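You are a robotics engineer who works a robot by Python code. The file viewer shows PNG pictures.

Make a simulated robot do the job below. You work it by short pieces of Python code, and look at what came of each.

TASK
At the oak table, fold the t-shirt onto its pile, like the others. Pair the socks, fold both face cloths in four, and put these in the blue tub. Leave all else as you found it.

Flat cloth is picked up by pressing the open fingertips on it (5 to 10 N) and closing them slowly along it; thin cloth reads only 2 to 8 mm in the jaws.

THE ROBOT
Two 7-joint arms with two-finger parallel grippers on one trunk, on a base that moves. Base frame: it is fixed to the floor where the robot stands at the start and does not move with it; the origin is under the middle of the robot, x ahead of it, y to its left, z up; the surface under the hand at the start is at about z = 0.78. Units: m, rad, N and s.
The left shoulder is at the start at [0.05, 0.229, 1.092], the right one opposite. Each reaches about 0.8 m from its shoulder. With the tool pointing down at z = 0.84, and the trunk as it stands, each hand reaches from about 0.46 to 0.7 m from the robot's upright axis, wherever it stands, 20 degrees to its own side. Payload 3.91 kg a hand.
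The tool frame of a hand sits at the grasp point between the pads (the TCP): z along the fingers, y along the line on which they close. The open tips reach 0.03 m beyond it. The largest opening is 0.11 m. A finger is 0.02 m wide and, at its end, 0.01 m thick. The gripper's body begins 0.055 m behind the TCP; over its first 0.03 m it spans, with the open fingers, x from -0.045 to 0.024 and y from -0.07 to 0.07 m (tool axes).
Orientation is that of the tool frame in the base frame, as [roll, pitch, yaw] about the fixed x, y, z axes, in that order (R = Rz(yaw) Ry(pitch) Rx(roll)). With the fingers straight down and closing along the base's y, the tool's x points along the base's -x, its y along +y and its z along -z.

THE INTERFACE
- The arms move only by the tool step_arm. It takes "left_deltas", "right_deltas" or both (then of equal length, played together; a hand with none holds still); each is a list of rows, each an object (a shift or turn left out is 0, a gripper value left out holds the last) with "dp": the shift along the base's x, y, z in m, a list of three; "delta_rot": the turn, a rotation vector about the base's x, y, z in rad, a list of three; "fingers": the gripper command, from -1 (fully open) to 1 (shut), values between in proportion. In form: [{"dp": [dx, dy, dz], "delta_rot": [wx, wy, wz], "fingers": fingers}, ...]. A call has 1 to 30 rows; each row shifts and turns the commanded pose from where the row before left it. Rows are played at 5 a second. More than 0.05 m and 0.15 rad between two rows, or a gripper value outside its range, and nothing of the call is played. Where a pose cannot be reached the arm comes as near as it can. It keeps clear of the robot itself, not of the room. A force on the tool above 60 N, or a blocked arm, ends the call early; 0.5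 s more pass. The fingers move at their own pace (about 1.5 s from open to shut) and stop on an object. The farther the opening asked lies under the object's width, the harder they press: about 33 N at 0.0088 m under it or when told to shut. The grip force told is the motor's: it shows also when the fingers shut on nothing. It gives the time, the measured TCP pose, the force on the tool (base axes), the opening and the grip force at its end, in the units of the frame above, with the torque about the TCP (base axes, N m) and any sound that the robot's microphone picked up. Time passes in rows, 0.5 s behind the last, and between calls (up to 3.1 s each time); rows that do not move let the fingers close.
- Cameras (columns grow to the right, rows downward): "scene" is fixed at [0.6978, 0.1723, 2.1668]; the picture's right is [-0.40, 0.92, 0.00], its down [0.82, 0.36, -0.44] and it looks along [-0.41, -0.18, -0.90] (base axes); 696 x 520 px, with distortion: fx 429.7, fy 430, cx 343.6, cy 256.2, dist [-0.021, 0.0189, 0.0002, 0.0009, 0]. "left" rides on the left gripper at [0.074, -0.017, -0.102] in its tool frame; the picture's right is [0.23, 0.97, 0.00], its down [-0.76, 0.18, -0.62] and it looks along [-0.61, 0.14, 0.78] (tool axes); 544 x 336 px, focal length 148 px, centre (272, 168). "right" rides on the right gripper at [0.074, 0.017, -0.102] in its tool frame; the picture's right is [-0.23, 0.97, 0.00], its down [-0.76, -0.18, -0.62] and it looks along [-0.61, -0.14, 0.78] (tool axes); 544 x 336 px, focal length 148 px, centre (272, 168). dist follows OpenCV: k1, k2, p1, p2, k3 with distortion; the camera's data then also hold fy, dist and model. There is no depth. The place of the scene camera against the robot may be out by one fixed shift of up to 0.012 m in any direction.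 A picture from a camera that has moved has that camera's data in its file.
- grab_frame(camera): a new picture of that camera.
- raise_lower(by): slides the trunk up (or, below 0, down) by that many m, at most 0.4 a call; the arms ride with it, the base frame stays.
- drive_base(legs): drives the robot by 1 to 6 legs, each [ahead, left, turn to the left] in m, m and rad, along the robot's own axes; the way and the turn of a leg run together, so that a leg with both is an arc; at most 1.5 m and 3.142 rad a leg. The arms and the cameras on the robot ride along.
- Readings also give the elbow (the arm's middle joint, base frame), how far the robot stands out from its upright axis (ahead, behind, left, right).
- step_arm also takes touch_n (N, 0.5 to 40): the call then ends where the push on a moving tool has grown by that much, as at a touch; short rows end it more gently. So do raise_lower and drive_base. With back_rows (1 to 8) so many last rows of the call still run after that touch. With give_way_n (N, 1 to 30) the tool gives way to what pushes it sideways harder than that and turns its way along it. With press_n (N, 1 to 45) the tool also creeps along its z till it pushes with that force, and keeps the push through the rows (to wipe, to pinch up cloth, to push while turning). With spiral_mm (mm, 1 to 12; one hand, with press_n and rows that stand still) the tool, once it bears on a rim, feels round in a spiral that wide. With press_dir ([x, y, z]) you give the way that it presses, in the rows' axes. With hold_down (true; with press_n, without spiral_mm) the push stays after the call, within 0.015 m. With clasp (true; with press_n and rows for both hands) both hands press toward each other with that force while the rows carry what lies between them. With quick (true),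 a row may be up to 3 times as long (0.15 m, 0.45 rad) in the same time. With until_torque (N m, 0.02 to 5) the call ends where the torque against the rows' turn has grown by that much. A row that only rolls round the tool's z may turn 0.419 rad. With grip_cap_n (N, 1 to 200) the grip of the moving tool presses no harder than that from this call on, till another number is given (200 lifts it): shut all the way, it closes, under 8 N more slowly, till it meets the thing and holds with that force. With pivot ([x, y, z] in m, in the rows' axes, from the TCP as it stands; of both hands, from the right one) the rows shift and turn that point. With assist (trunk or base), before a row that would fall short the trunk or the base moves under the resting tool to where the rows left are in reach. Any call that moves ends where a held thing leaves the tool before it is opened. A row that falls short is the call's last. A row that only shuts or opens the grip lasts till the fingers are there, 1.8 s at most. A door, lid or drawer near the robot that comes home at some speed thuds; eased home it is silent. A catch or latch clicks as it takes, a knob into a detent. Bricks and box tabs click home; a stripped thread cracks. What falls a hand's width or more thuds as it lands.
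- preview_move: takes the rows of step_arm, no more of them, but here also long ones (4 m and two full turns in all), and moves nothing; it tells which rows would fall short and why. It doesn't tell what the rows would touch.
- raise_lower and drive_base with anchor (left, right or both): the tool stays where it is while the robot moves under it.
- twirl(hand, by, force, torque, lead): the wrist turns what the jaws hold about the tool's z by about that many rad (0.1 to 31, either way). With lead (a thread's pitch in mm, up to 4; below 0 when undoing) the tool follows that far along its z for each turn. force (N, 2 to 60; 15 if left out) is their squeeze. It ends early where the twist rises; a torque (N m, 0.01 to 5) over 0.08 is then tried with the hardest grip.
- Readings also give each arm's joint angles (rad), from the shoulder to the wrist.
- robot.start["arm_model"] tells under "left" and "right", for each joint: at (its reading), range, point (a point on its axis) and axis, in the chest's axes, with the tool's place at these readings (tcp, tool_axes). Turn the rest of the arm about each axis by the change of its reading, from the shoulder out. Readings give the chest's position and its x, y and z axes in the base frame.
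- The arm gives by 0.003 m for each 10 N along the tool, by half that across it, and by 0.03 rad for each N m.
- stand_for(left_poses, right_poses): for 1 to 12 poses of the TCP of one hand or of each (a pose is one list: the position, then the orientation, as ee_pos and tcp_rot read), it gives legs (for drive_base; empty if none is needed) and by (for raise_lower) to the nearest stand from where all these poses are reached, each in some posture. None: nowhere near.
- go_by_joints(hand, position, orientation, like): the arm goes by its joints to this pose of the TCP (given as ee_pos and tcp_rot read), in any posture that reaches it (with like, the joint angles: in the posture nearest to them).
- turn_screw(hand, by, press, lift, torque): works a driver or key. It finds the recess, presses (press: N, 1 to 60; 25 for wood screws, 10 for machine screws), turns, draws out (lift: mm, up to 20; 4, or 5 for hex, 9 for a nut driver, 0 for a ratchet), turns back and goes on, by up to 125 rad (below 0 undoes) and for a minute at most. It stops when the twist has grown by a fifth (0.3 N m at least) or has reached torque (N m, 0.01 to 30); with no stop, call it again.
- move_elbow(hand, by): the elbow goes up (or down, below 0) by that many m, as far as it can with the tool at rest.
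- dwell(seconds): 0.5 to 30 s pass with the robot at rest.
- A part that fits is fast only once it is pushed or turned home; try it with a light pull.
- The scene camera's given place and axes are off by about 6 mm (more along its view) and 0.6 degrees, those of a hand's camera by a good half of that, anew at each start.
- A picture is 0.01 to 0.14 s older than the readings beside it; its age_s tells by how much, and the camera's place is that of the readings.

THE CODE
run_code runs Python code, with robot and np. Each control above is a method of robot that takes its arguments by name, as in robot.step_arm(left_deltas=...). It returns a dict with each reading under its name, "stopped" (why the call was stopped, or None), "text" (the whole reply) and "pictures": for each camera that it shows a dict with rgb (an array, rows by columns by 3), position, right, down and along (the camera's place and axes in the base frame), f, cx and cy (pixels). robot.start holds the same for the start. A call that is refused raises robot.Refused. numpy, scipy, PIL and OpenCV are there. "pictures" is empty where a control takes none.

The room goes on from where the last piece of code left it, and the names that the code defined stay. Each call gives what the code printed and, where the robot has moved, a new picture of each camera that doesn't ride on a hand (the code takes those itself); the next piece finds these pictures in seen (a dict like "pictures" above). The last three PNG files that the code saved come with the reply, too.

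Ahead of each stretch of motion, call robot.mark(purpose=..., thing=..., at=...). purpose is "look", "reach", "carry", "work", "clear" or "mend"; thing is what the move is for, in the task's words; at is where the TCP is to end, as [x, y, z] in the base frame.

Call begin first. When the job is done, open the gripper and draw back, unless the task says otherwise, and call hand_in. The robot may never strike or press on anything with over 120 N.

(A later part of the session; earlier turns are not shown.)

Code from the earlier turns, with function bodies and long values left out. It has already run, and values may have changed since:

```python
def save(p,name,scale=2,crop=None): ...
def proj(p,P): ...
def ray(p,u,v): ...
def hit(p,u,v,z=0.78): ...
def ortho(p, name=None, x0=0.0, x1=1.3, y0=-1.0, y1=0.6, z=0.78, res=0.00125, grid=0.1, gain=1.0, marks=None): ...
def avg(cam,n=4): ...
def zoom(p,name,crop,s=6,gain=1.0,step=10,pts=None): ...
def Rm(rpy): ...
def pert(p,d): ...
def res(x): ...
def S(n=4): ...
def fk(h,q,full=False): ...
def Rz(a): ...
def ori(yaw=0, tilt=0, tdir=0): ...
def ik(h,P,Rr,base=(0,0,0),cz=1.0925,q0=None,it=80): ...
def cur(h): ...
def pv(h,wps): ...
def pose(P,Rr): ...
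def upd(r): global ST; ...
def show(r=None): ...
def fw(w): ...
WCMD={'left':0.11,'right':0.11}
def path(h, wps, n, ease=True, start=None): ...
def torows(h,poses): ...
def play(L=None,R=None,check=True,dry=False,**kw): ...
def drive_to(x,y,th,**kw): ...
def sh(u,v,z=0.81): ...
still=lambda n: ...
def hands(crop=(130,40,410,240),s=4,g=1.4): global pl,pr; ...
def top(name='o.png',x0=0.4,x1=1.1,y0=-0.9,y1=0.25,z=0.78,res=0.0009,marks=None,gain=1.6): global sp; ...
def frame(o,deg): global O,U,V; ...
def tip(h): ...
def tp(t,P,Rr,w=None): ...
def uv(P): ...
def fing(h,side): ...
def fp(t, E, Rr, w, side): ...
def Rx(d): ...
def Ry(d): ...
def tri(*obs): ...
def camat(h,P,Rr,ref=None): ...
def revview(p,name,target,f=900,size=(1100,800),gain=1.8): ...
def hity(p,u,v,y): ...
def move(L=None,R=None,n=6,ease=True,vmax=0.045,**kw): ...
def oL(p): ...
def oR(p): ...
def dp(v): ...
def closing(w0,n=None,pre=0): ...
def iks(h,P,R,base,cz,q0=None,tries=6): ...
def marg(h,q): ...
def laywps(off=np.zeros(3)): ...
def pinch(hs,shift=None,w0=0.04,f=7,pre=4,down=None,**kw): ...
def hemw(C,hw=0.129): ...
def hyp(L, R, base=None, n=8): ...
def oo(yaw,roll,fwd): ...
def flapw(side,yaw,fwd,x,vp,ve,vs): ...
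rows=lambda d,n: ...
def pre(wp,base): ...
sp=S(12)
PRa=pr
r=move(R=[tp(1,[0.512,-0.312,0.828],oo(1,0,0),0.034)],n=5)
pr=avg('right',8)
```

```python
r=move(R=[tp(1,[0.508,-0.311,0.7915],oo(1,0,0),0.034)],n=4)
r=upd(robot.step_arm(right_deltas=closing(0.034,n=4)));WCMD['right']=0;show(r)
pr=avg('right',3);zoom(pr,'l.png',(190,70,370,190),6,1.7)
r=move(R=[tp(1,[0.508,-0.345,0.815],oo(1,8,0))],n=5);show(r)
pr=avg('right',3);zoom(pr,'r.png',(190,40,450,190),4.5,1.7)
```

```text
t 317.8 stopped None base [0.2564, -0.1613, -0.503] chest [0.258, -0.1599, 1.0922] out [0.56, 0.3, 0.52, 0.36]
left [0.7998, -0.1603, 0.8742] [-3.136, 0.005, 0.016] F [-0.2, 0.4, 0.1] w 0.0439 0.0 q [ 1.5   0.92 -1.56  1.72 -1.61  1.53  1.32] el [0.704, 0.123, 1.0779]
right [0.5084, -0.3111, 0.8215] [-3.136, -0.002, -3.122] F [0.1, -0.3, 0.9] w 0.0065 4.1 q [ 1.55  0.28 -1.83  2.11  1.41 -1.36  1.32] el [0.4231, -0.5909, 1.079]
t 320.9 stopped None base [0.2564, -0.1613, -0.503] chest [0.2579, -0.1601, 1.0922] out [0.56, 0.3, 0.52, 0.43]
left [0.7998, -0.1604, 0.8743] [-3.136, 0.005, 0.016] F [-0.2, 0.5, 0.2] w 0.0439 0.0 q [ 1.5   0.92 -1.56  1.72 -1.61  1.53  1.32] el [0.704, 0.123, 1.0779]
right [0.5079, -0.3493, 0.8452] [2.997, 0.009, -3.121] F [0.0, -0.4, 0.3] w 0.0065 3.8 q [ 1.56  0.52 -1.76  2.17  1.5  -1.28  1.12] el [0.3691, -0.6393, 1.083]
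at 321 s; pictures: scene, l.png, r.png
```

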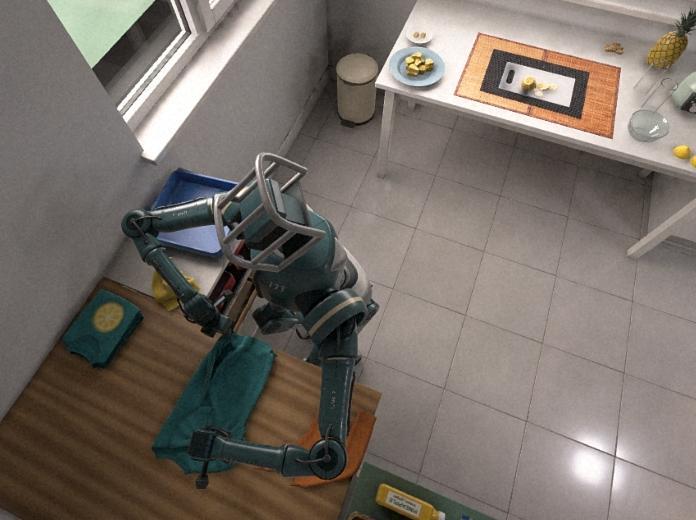

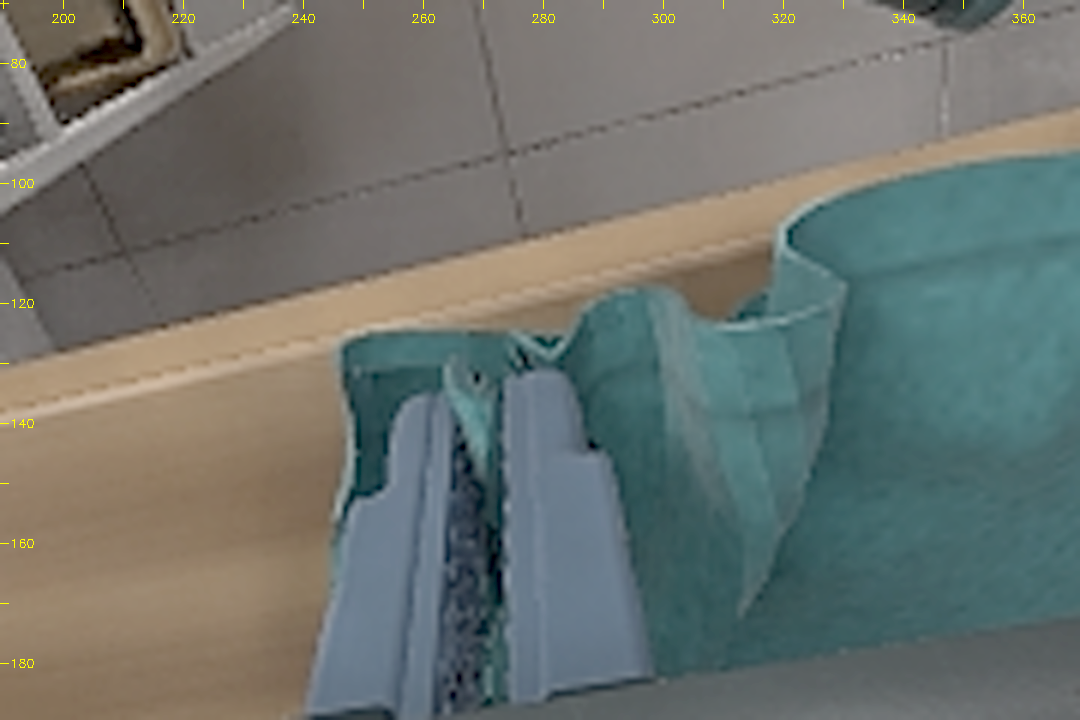

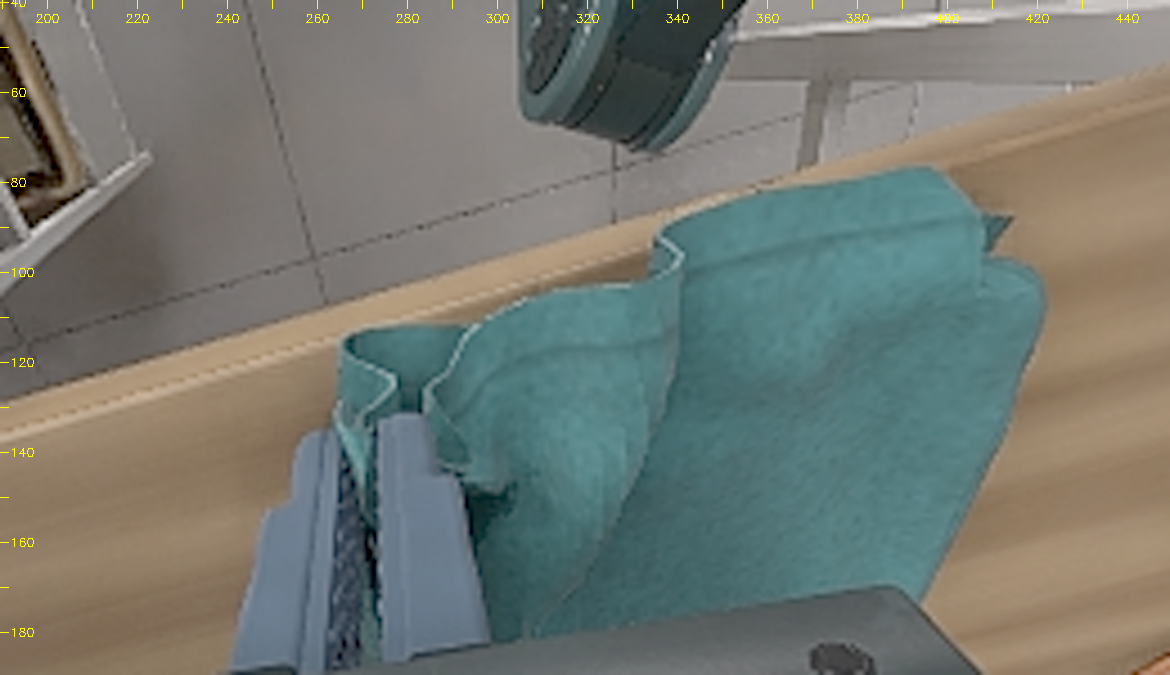

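```python
r=move(R=[tp(0.5,[0.508,-0.405,0.812],oo(1,16,0)),tp(1,[0.510,-0.452,0.800],oo(1,22,0))],n=8);show(r)
pr=avg('right',4);zoom(pr,'r.png',(190,20,480,190),4,1.7)
ortho(pr,'l.png',x0=0.44,x1=0.64,y0=-0.50,y1=-0.12,z=0.788,res=0.0003,gain=1.9,grid=0.02)
top(x0=0.40,x1=1.0,y0=-0.68,y1=0.0,z=0.79,res=0.0006,marks=[[0.48,-0.406],[0.7,-0.401],[0.9,-0.396]])
```

```text
t 323.1 stopped None base [0.2564, -0.1614, -0.503] chest [0.258, -0.16, 1.0926] out [0.56, 0.3, 0.52, 0.52]
left [0.8, -0.1603, 0.8744] [-3.136, 0.005, 0.016] F [-0.2, 0.4, 0.0] w 0.0439 0.1 q [ 1.51  0.92 -1.58  1.72 -1.61  1.53  1.32] el [0.7039, 0.1229, 1.08]
right [0.5101, -0.4629, 0.8273] [2.76, 0.0, -3.126] F [-0.1, -0.2, 0.3] w 0.0065 3.9 q [ 1.46  0.9  -1.73  2.    1.74 -1.17  0.5 ] el [0.2589, -0.687, 1.065]
at 323 s; pictures: scene, r.png, l.png, o.png
```

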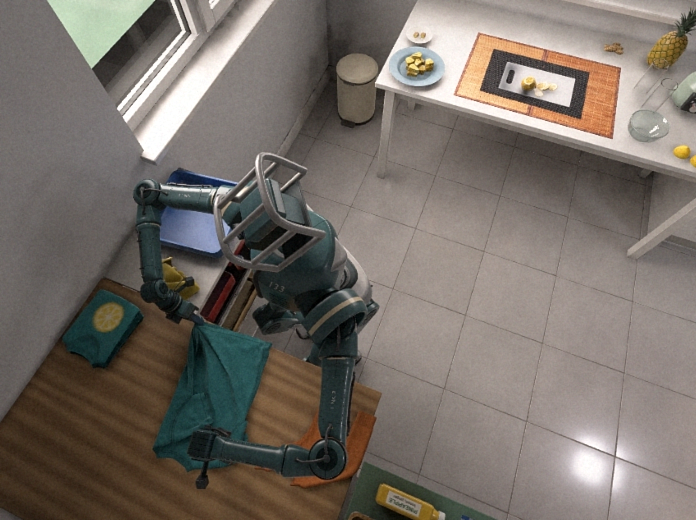

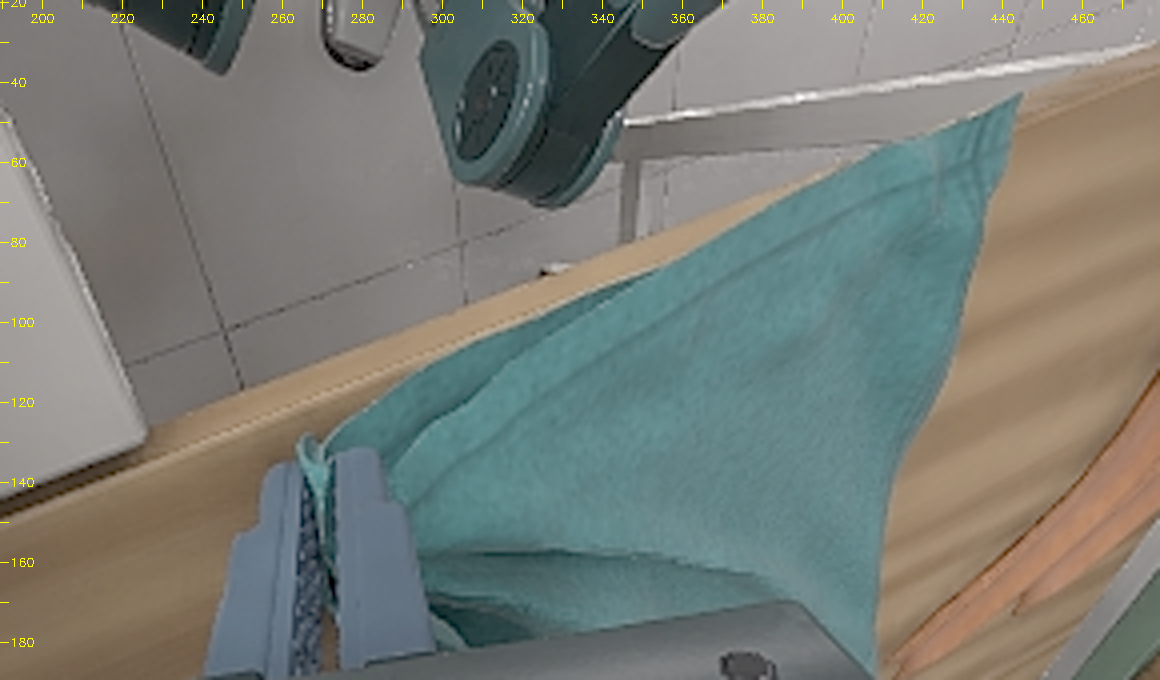

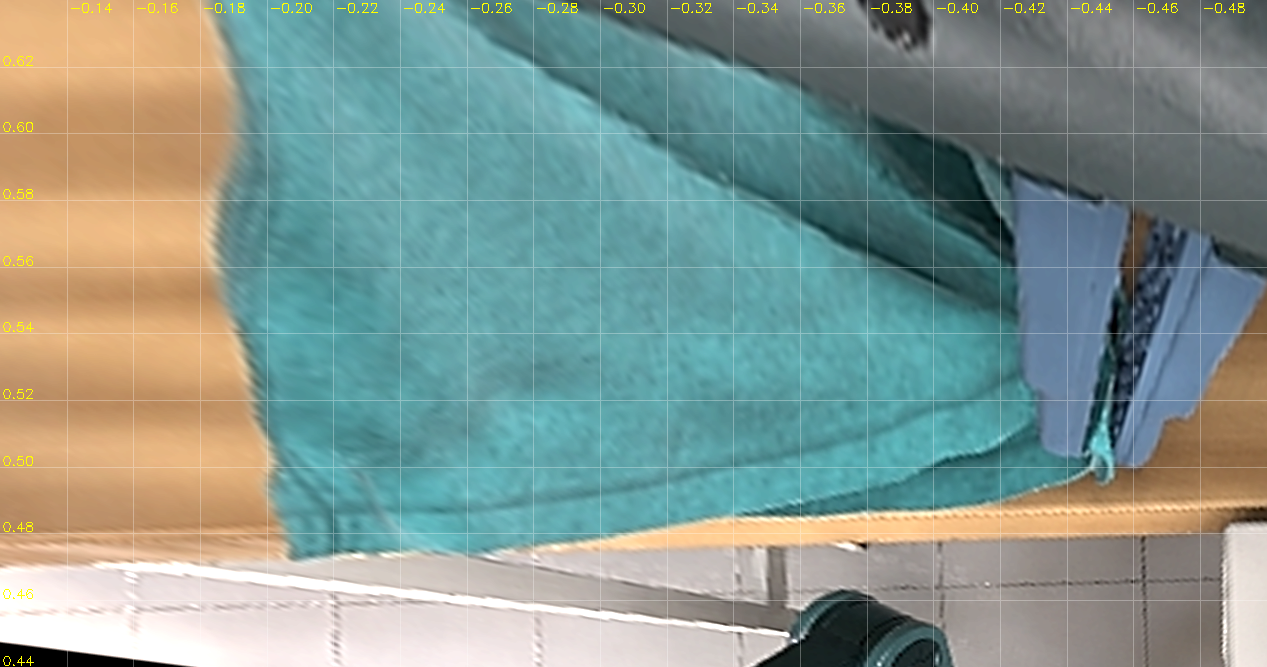

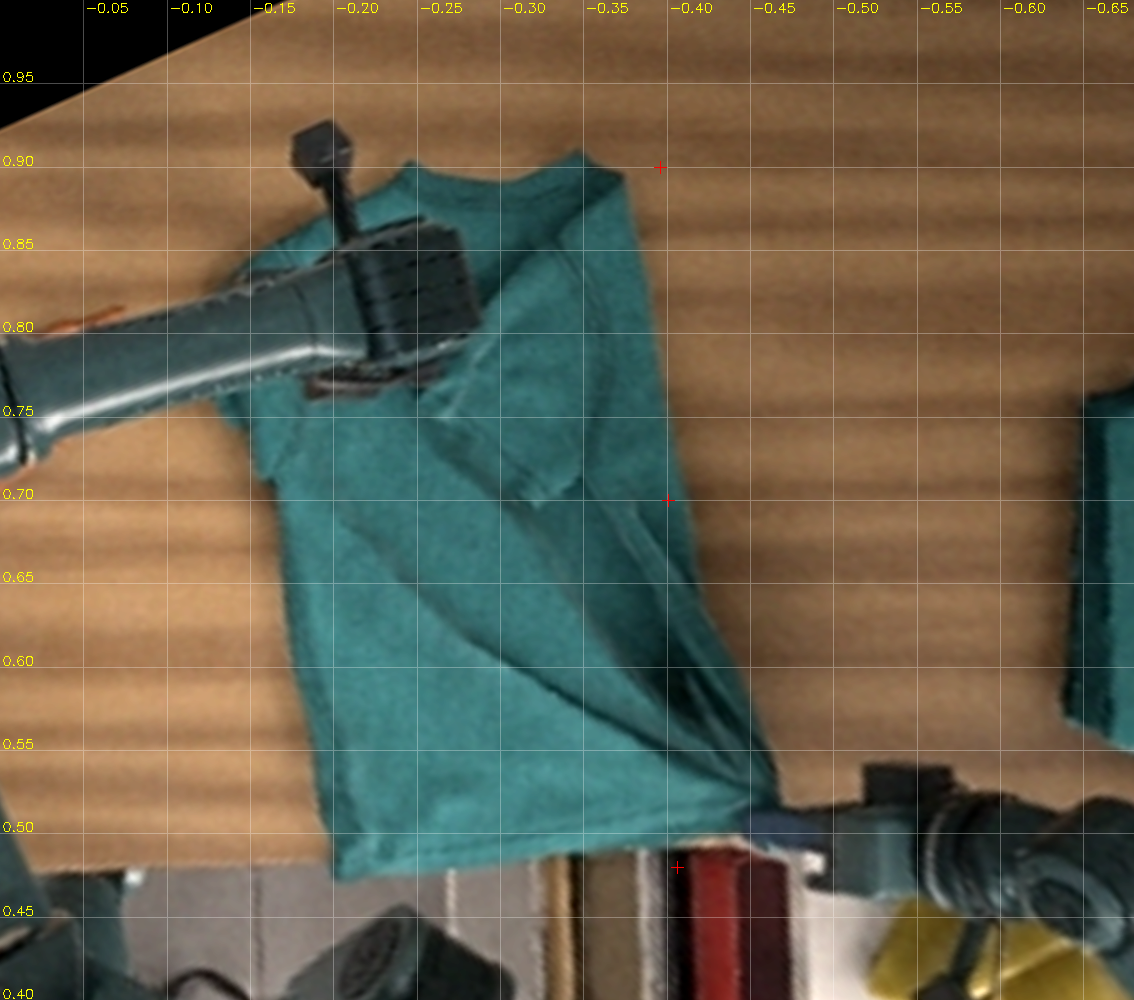

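```python
tr=tip('right')
r=move(R=[tp(0.45,tr+[0,-0.004,0.004],oo(3,16,0),0.04),tp(1,[0.515,-0.462,0.835],oo(4,0,0),0.03)],n=7,ease=False);show(r)
pr=avg('right',6);zoom(pr,'r.png',(190,50,400,190),5.5,1.7)
ortho(pr,'l.png',x0=0.44,x1=0.64,y0=-0.53,y1=-0.15,z=0.788,res=0.0003,gain=1.9,grid=0.02)
top(x0=0.40,x1=1.0,y0=-0.68,y1=0.0,z=0.79,res=0.0006)
```

```text
t 325.1 stopped None base [0.2564, -0.1613, -0.503] chest [0.2581, -0.16, 1.0926] out [0.56, 0.3, 0.52, 0.49]
left [0.8, -0.1604, 0.8744] [-3.136, 0.005, 0.016] F [-0.2, 0.2, 0.0] w 0.0439 0.0 q [ 1.51  0.92 -1.58  1.72 -1.61  1.53  1.32] el [0.7039, 0.1229, 1.08]
right [0.5143, -0.4623, 0.8653] [-3.135, 0.003, -3.077] F [-0.2, 0.0, 0.5] w 0.0298 0.0 q [ 1.63  0.75 -1.77  2.12  1.52 -1.42  0.8 ] el [0.306, -0.6729, 1.1028]
at 325 s; pictures: scene, r.png, l.png, o.png
```

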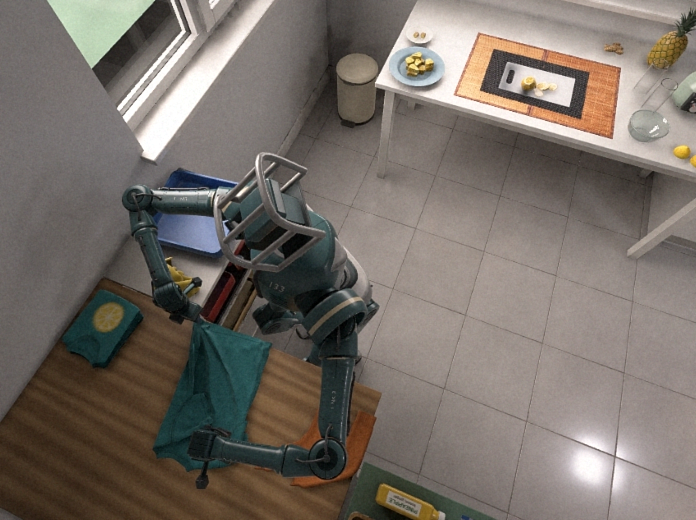

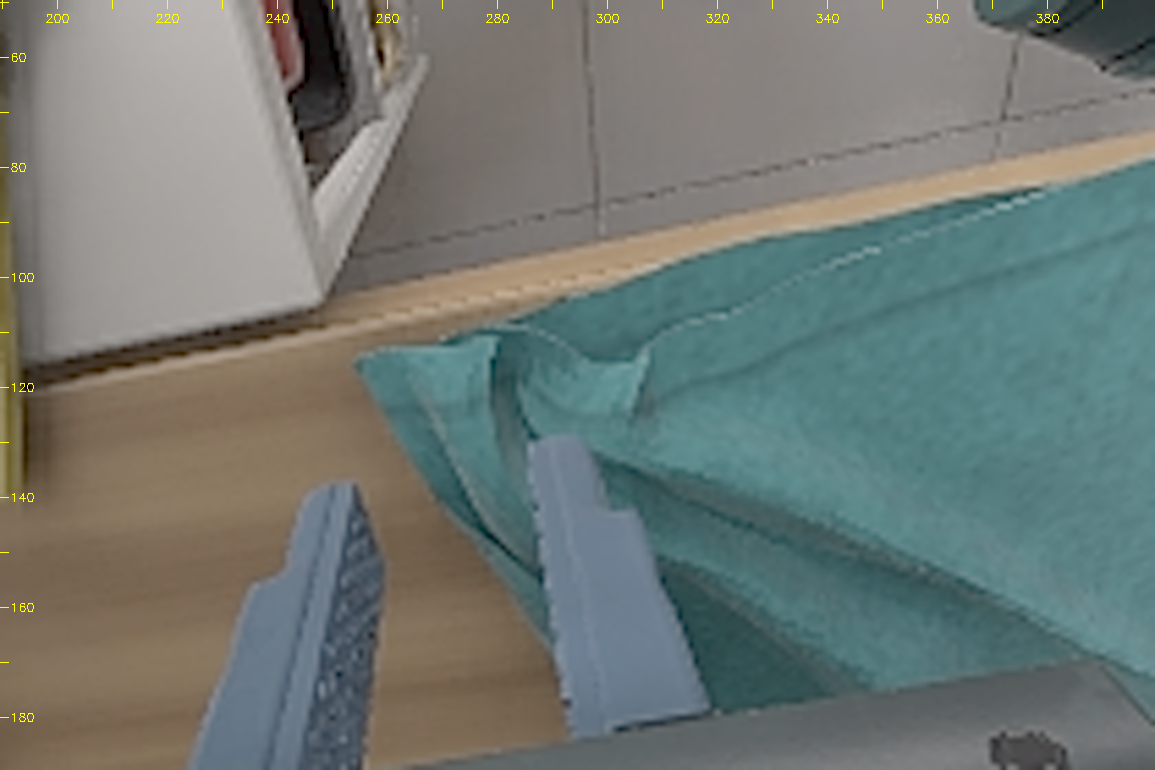

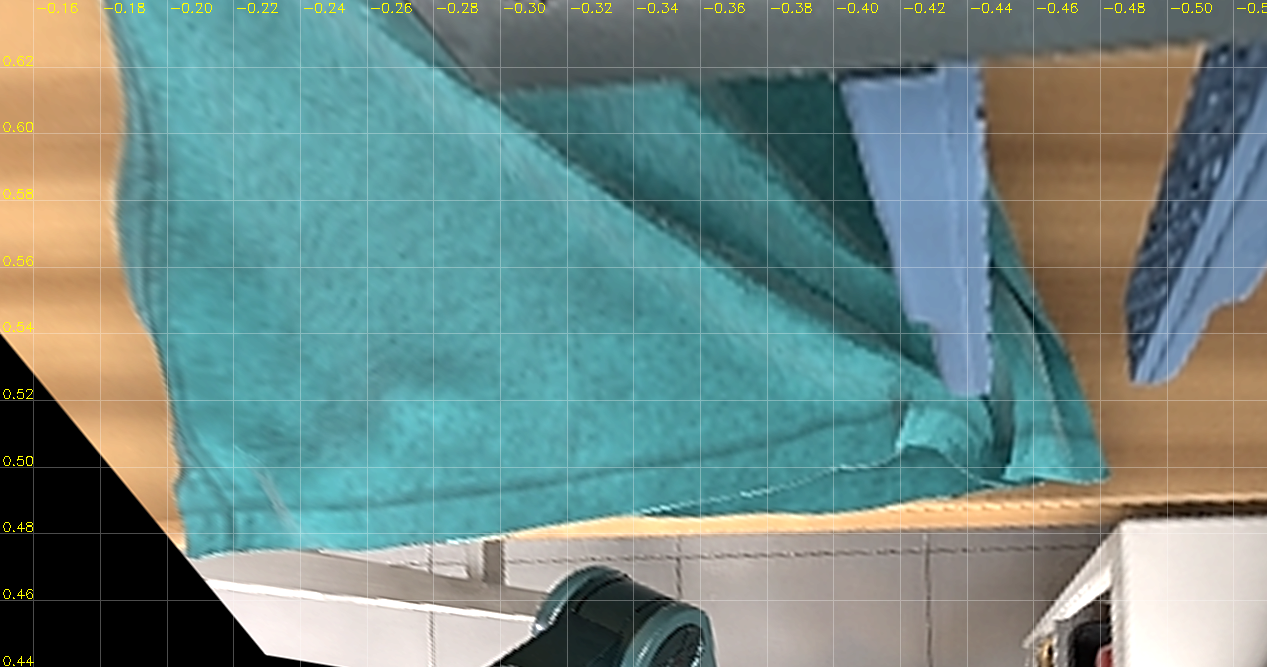

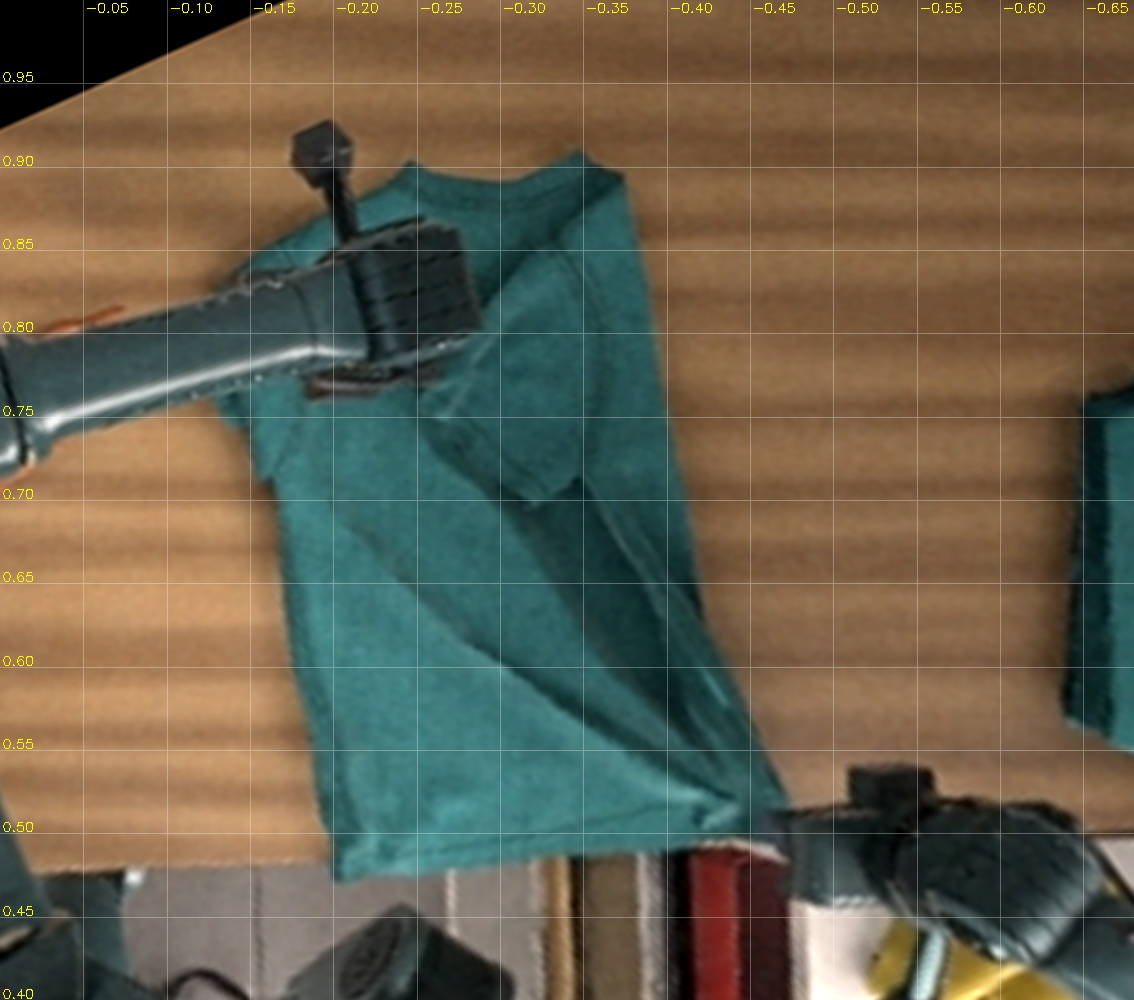

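```python
print(hyp([tp(0,[0.505,-0.215,0.83],oo(186,0,0)),tp(0,[0.505,-0.215,0.785],oo(186,0,0)),tp(0,[0.512,-0.18,0.79],oo(182,0,0)),tp(0,[0.512,-0.27,0.80],oo(182,32,0)),tp(0,[0.512,-0.33,0.80],oo(182,-18,0))],
          [tp(0,[0.515,-0.465,0.785],oo(6,0,0)),tp(0,[0.515,-0.37,0.80],oo(2,-25,0)),tp(0,[0.80,-0.155,0.785],oo(2,0,26)),tp(0,[0.80,-0.28,0.80],oo(2,32,20)),tp(0,[0.80,-0.36,0.80],oo(2,-18,16))]))
print(hyp([tp(0,[0.512,-0.18,0.79],oo(182,0,0))]*3,[tp(0,[0.515,-0.37,0.80],oo(2,-25,0)),tp(0,[0.65,-0.33,0.87],oo(2,0,15)),tp(0,[0.80,-0.155,0.785],oo(2,0,26))]))
```

```text
right hand would fall short: row 2, 3 (row 2: the arm would meet the other arm; short by 0.006 m and 0.017 rad; another posture of the arm reaches the last pose; with assist the robot looks for a place from which the rows are in reach)
right hand would fall short: row 3 (row 3: joint 2 at its end (1 is at the shoulder); short by 0.018 m and 0.017 rad; no clear posture reaches the last pose from here; it does with the base 0.071 m ahead and 0.071 to the left; it does with the tool turned by [0.175, -0.175, 0.087] rad about the base axes; with assist the robot looks for a place from which the rows are in reach)
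at 325 s; pictures: scene
```

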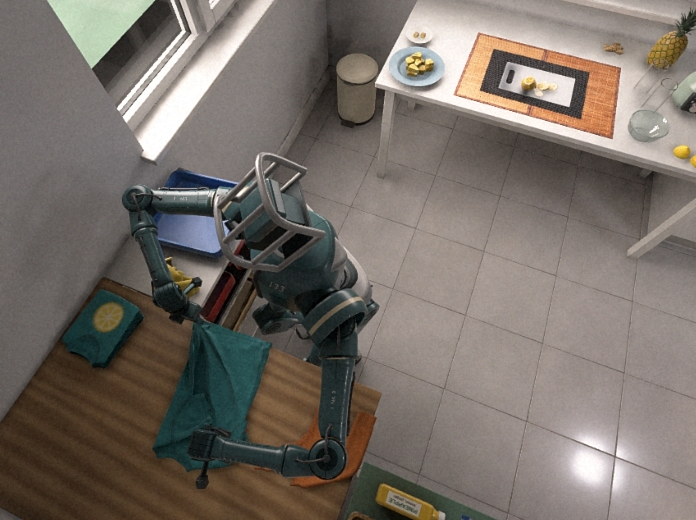

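```python
print(hyp([tp(0,[0.512,-0.175,0.79],oo(182,-22,0))]*3,[tp(0,[0.515,-0.465,0.785],oo(6,0,0)),tp(0,[0.515,-0.36,0.80],oo(2,-30,0)),tp(0,[0.515,-0.32,0.80],oo(2,15,0))]))
robot.mark(purpose='mend',thing='t-shirt',at=[0.506,-0.215,0.815])
r=move(L=[tp(0.7,[0.53,-0.21,0.84],oo(186,0,0),0.03),tp(1,[0.506,-0.215,0.805],oo(186,0,0),0.03)],R=[tp(0.7,[0.516,-0.465,0.825],oo(6,0,0)),tp(1,[0.516,-0.465,0.805],oo(6,0,0))],n=11);show(r)
hands((190,70,370,190),6,1.7)
```

```text
left hand would fall short: row 1, 2, 3 (row 1: joint 4 at its end (1 is at the shoulder); short by 0.075 m and 0.105 rad; the last pose is in reach with the trunk moved by 0.1 m; with assist the robot looks for a place from which the rows are in reach)
t 328.2 stopped None base [0.2564, -0.1613, -0.503] chest [0.2583, -0.16, 1.0907] out [0.42, 0.3, 0.42, 0.49]
left [0.5056, -0.2144, 0.8352] [3.135, -0.005, 0.112] F [-0.1, 0.3, -0.1] w 0.0299 0.0 q [ 1.4   0.5  -1.71  2.41 -1.84  1.54  2.54] el [0.719, -0.003, 1.0411]
right [0.5164, -0.4647, 0.8349] [3.14, 0.0, -3.034] F [-0.3, -0.1, 0.4] w 0.0298 0.1 q [ 1.59  0.74 -1.82  2.09  1.46 -1.36  0.74] el [0.3081, -0.6719, 1.09]
at 328 s; pictures: scene, l.png, r.png
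```

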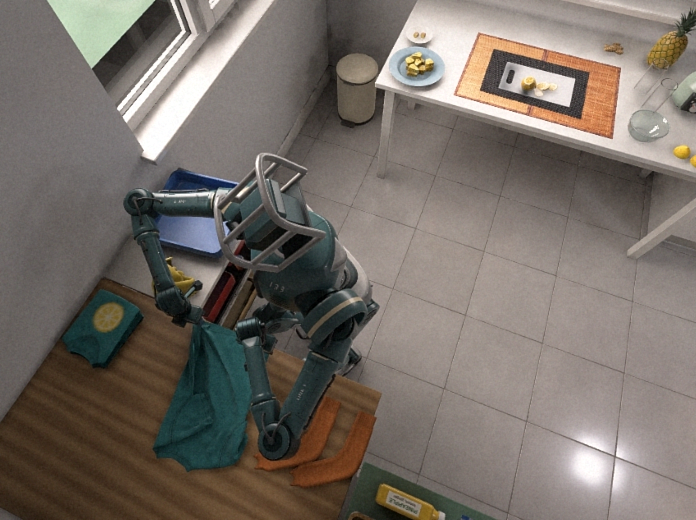

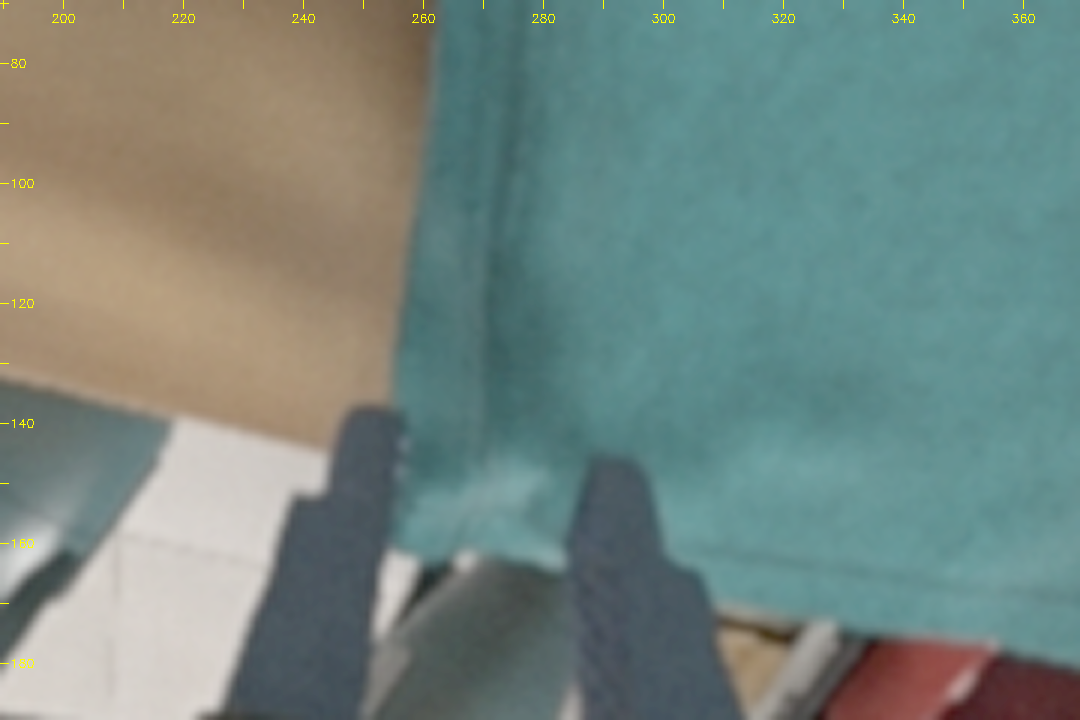

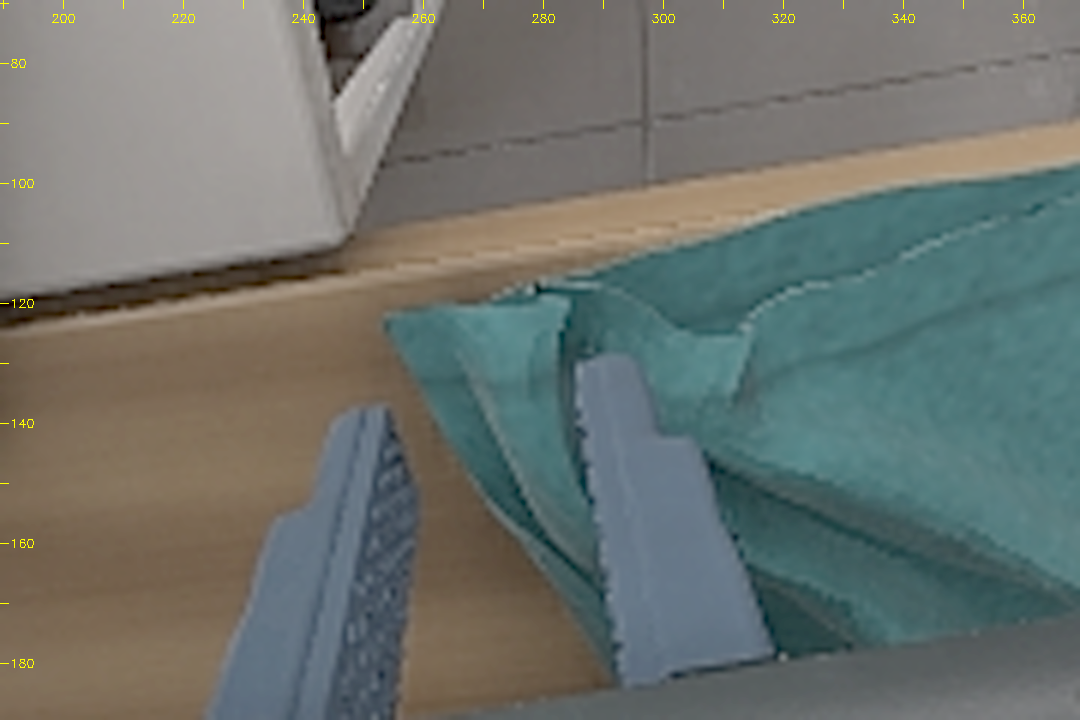

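```python
BQ=(0.248,-0.152,np.radians(-11))
print(hyp([tp(0,[0.512,-0.165,0.79],oo(182,-15,0))]*5+[tp(0,[0.512,-0.27,0.80],oo(182,32,0)),tp(0,[0.512,-0.33,0.80],oo(182,-18,0))],
 [tp(0,[0.515,-0.475,0.785],oo(6,0,0)),tp(0,[0.515,-0.355,0.80],oo(2,-30,0)),tp(0,[0.515,-0.33,0.80],oo(2,15,0)),tp(0,[0.68,-0.36,0.87],oo(2,0,15)),tp(0,[0.80,-0.15,0.785],oo(2,0,20)),tp(0,[0.80,-0.28,0.80],oo(2,32,16)),tp(0,[0.80,-0.36,0.80],oo(2,-18,12))],BQ))
r=drive_to(*BQ,anchor='both');show(r)
print(tip('left'),tip('right'))
hands((190,70,370,190),6,1.7)
```

```text
every row is in reach
t 331.3 stopped None base [0.2515, -0.1499, -0.194] chest [0.2493, -0.151, 1.0919] out [0.42, 0.3, 0.33, 0.58]
left [0.5054, -0.2148, 0.8352] [3.138, 0.002, 0.112] F [-0.6, 0.4, -0.3] w 0.0299 0.1 q [ 1.41  0.21 -1.68  2.14 -1.78  1.53  2.24] el [0.649, 0.05, 1.0399]
right [0.5157, -0.4648, 0.8347] [3.137, 0.003, -3.033] F [-0.2, 0.0, 0.1] w 0.0298 0.2 q [ 1.6   1.22 -1.87  2.32  1.39 -1.36  0.82] el [0.3238, -0.688, 1.089]
[ 0.50535242 -0.21491381  0.80520025] [ 0.51577454 -0.46465328  0.80470045]
at 331 s; pictures: scene, l.png, r.png
```

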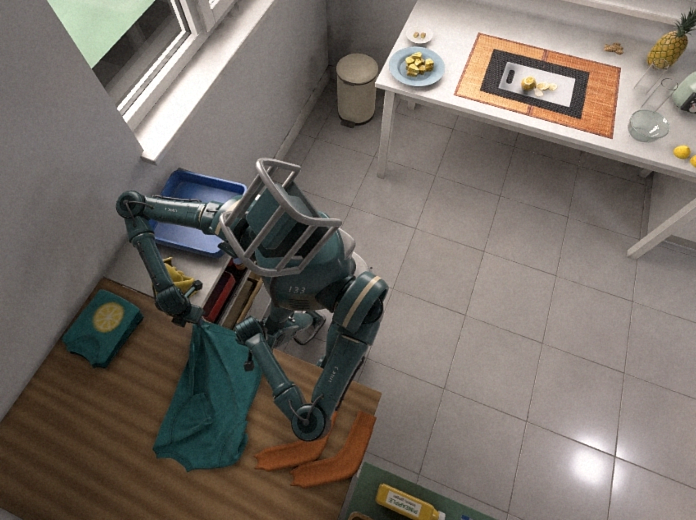

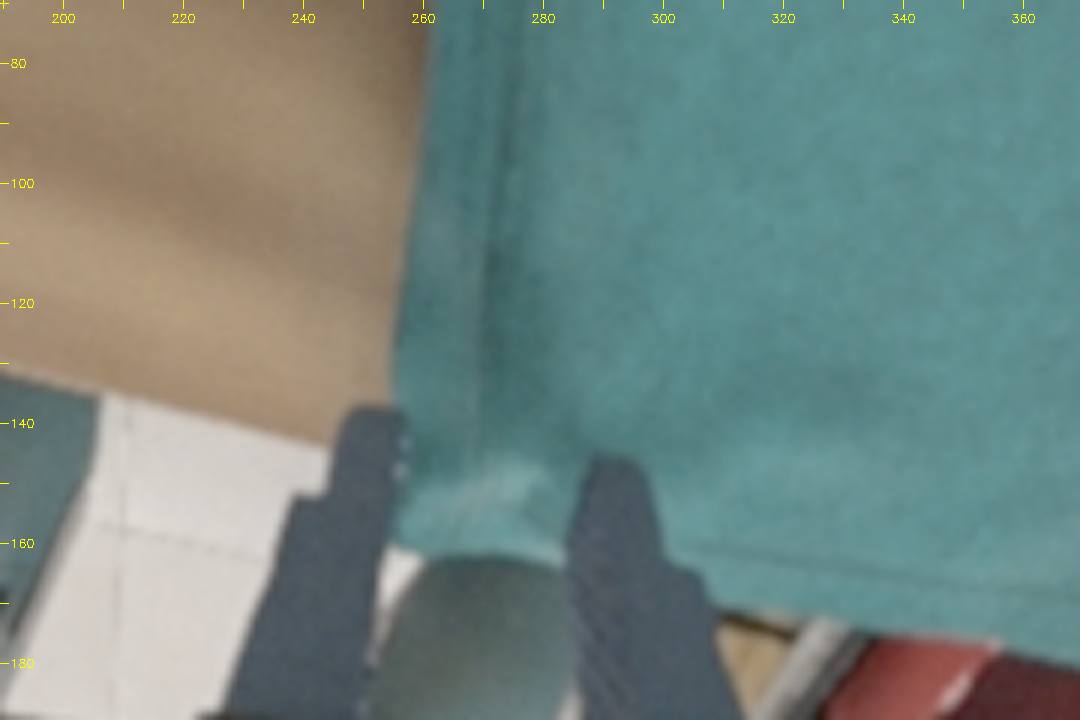

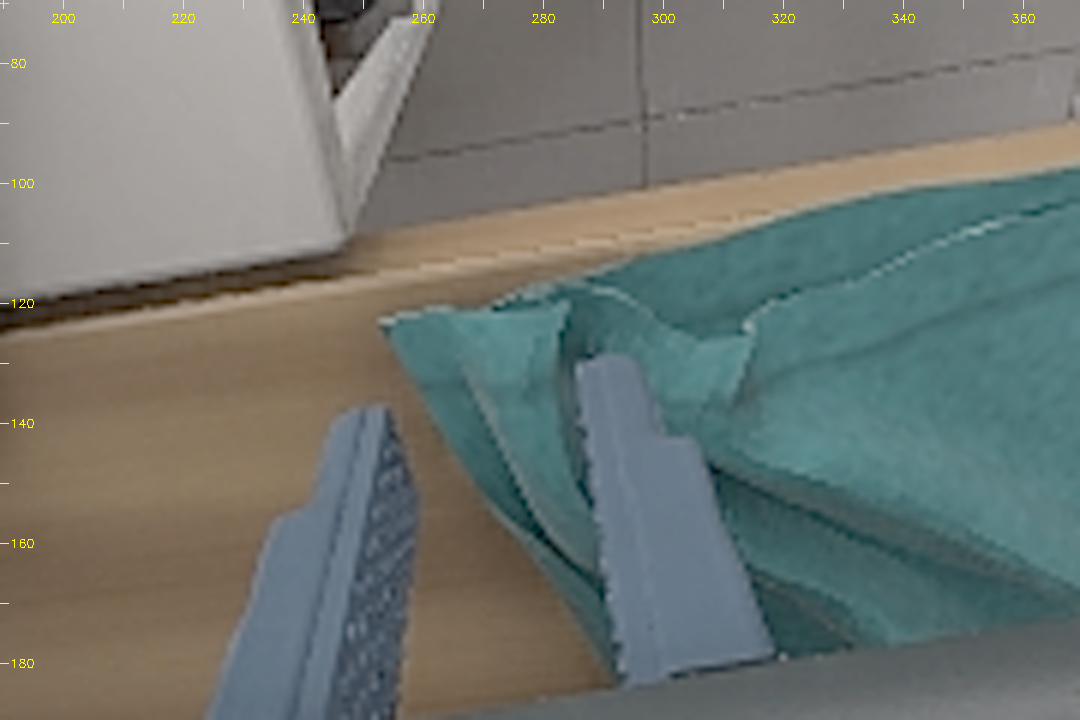

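```python
r=move(L=[tp(1,[0.506,-0.215,0.793],oo(186,0,0))],R=[tp(1,[0.512,-0.472,0.793],oo(14,0,0))],n=2,ease=False)
r=pinch(['left','right'],shift={'left':[0.001,-0.011,0],'right':[-0.002,0.010,0]},w0=0.03,f=7,pre=3,down=[0,0,-0.007]);show(r)
print(tip('left'),tip('right'))
hands((190,70,370,190),6,1.7)
```

```text
t 334.8 stopped None base [0.2515, -0.15, -0.194] chest [0.2491, -0.1508, 1.0919] out [0.42, 0.3, 0.32, 0.58]
left [0.5071, -0.2258, 0.8124] [3.139, 0.001, 0.105] F [-0.4, 1.5, 7.6] w 0.0026 32.7 q [ 1.37  0.18 -1.72  2.07 -1.84  1.5   2.22] el [0.646, 0.041, 1.0268]
right [0.5101, -0.4623, 0.8131] [3.141, 0.002, -2.901] F [-0.4, -1.7, 6.3] w 0.0054 4.0 q [ 1.54  1.2  -1.89  2.32  1.32 -1.32  0.71] el [0.326, -0.6872, 1.0811]
[ 0.50707832 -0.2258805   0.78240012] [ 0.51015404 -0.46226844  0.78310007]
at 335 s; pictures: scene, l.png, r.png
```

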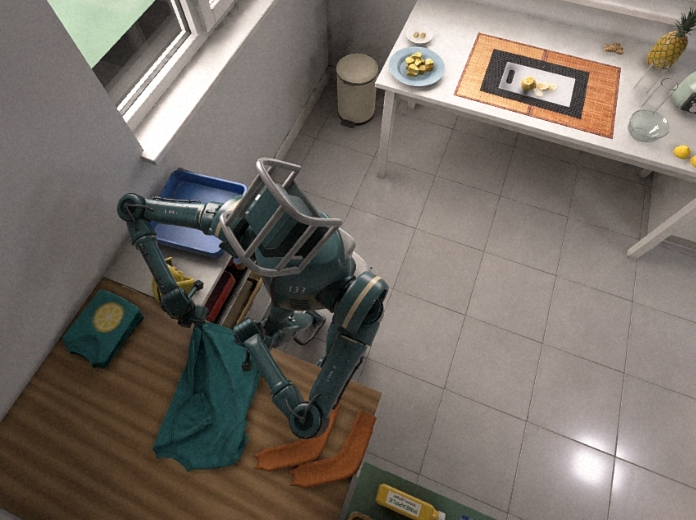

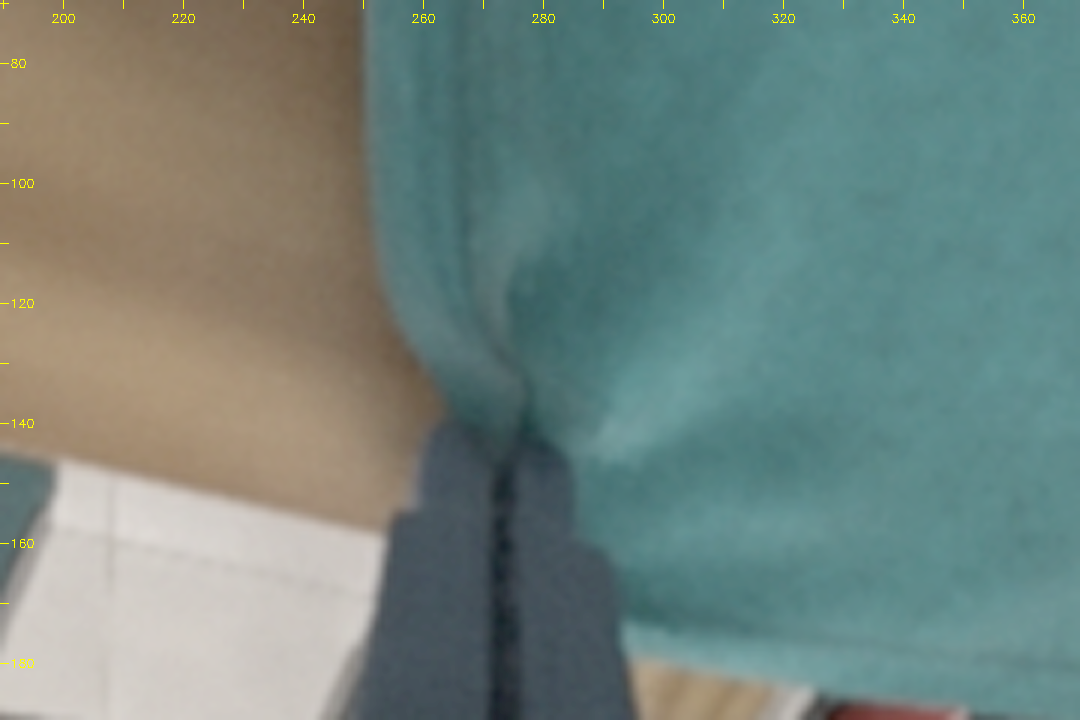

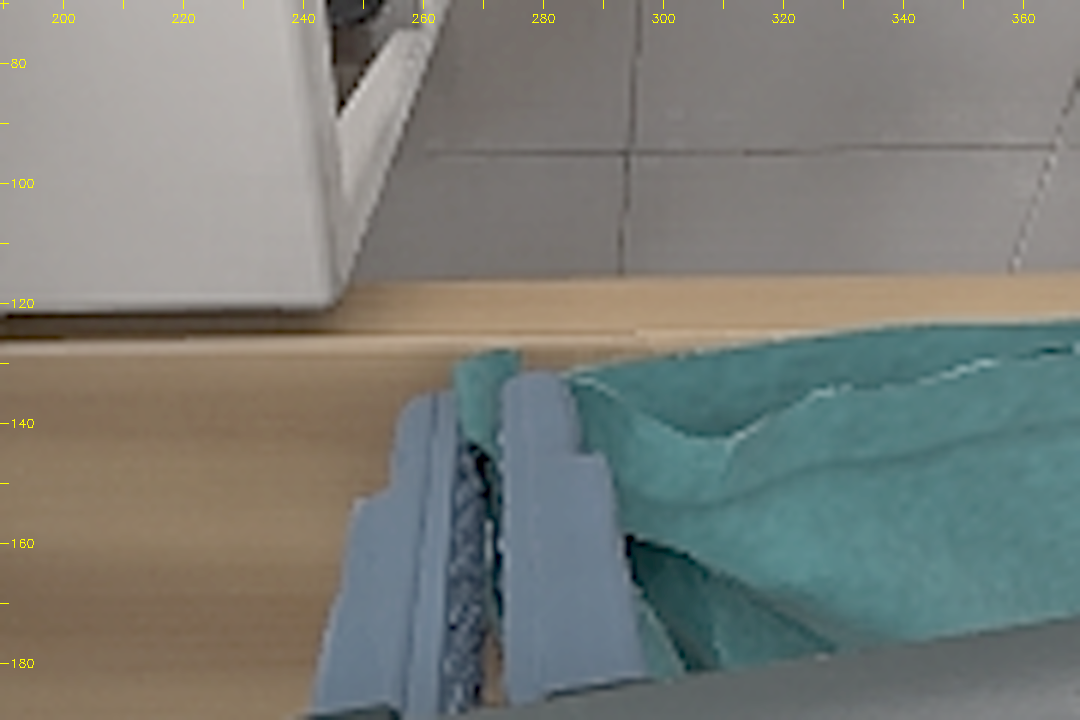

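```python
r=move(L=[tp(0.25,[0.508,-0.215,0.794],oo(185,-3,0)),tp(1,[0.513,-0.174,0.796],oo(182,-12,0))],R=[tp(0.25,[0.511,-0.459,0.794],oo(11,3,0)),tp(1,[0.513,-0.452,0.796],oo(2,12,0))],n=8,ease=False,touch_n=3);show(r)
print(tip('left'),tip('right'))
pr=avg('right',4);zoom(pr,'r.png',(190,30,480,190),4,1.7)
top(x0=0.40,x1=1.0,y0=-0.68,y1=0.0,z=0.79,res=0.0006)
```

```text
t 338.0 stopped None base [0.2515, -0.1499, -0.194] chest [0.2496, -0.1511, 1.0919] out [0.39, 0.3, 0.42, 0.59]
left [0.5129, -0.1687, 0.8228] [2.936, 0.007, 0.038] F [0.0, -1.8, -0.1] w 0.0026 33.2 q [ 1.35  0.51 -1.72  2.35 -1.99  1.35  2.11] el [0.636, 0.1439, 1.0271]
right [0.5128, -0.4574, 0.8234] [2.927, 0.004, -3.103] F [-0.3, 1.8, 0.2] w 0.0054 4.3 q [ 1.52  1.3  -1.83  2.27  1.52 -1.19  0.71] el [0.296, -0.6929, 1.0809]
[ 0.51292724 -0.17482781  0.79343251] [ 0.51267067 -0.45101175  0.79408834]
at 338 s; pictures: scene, r.png, o.png
```

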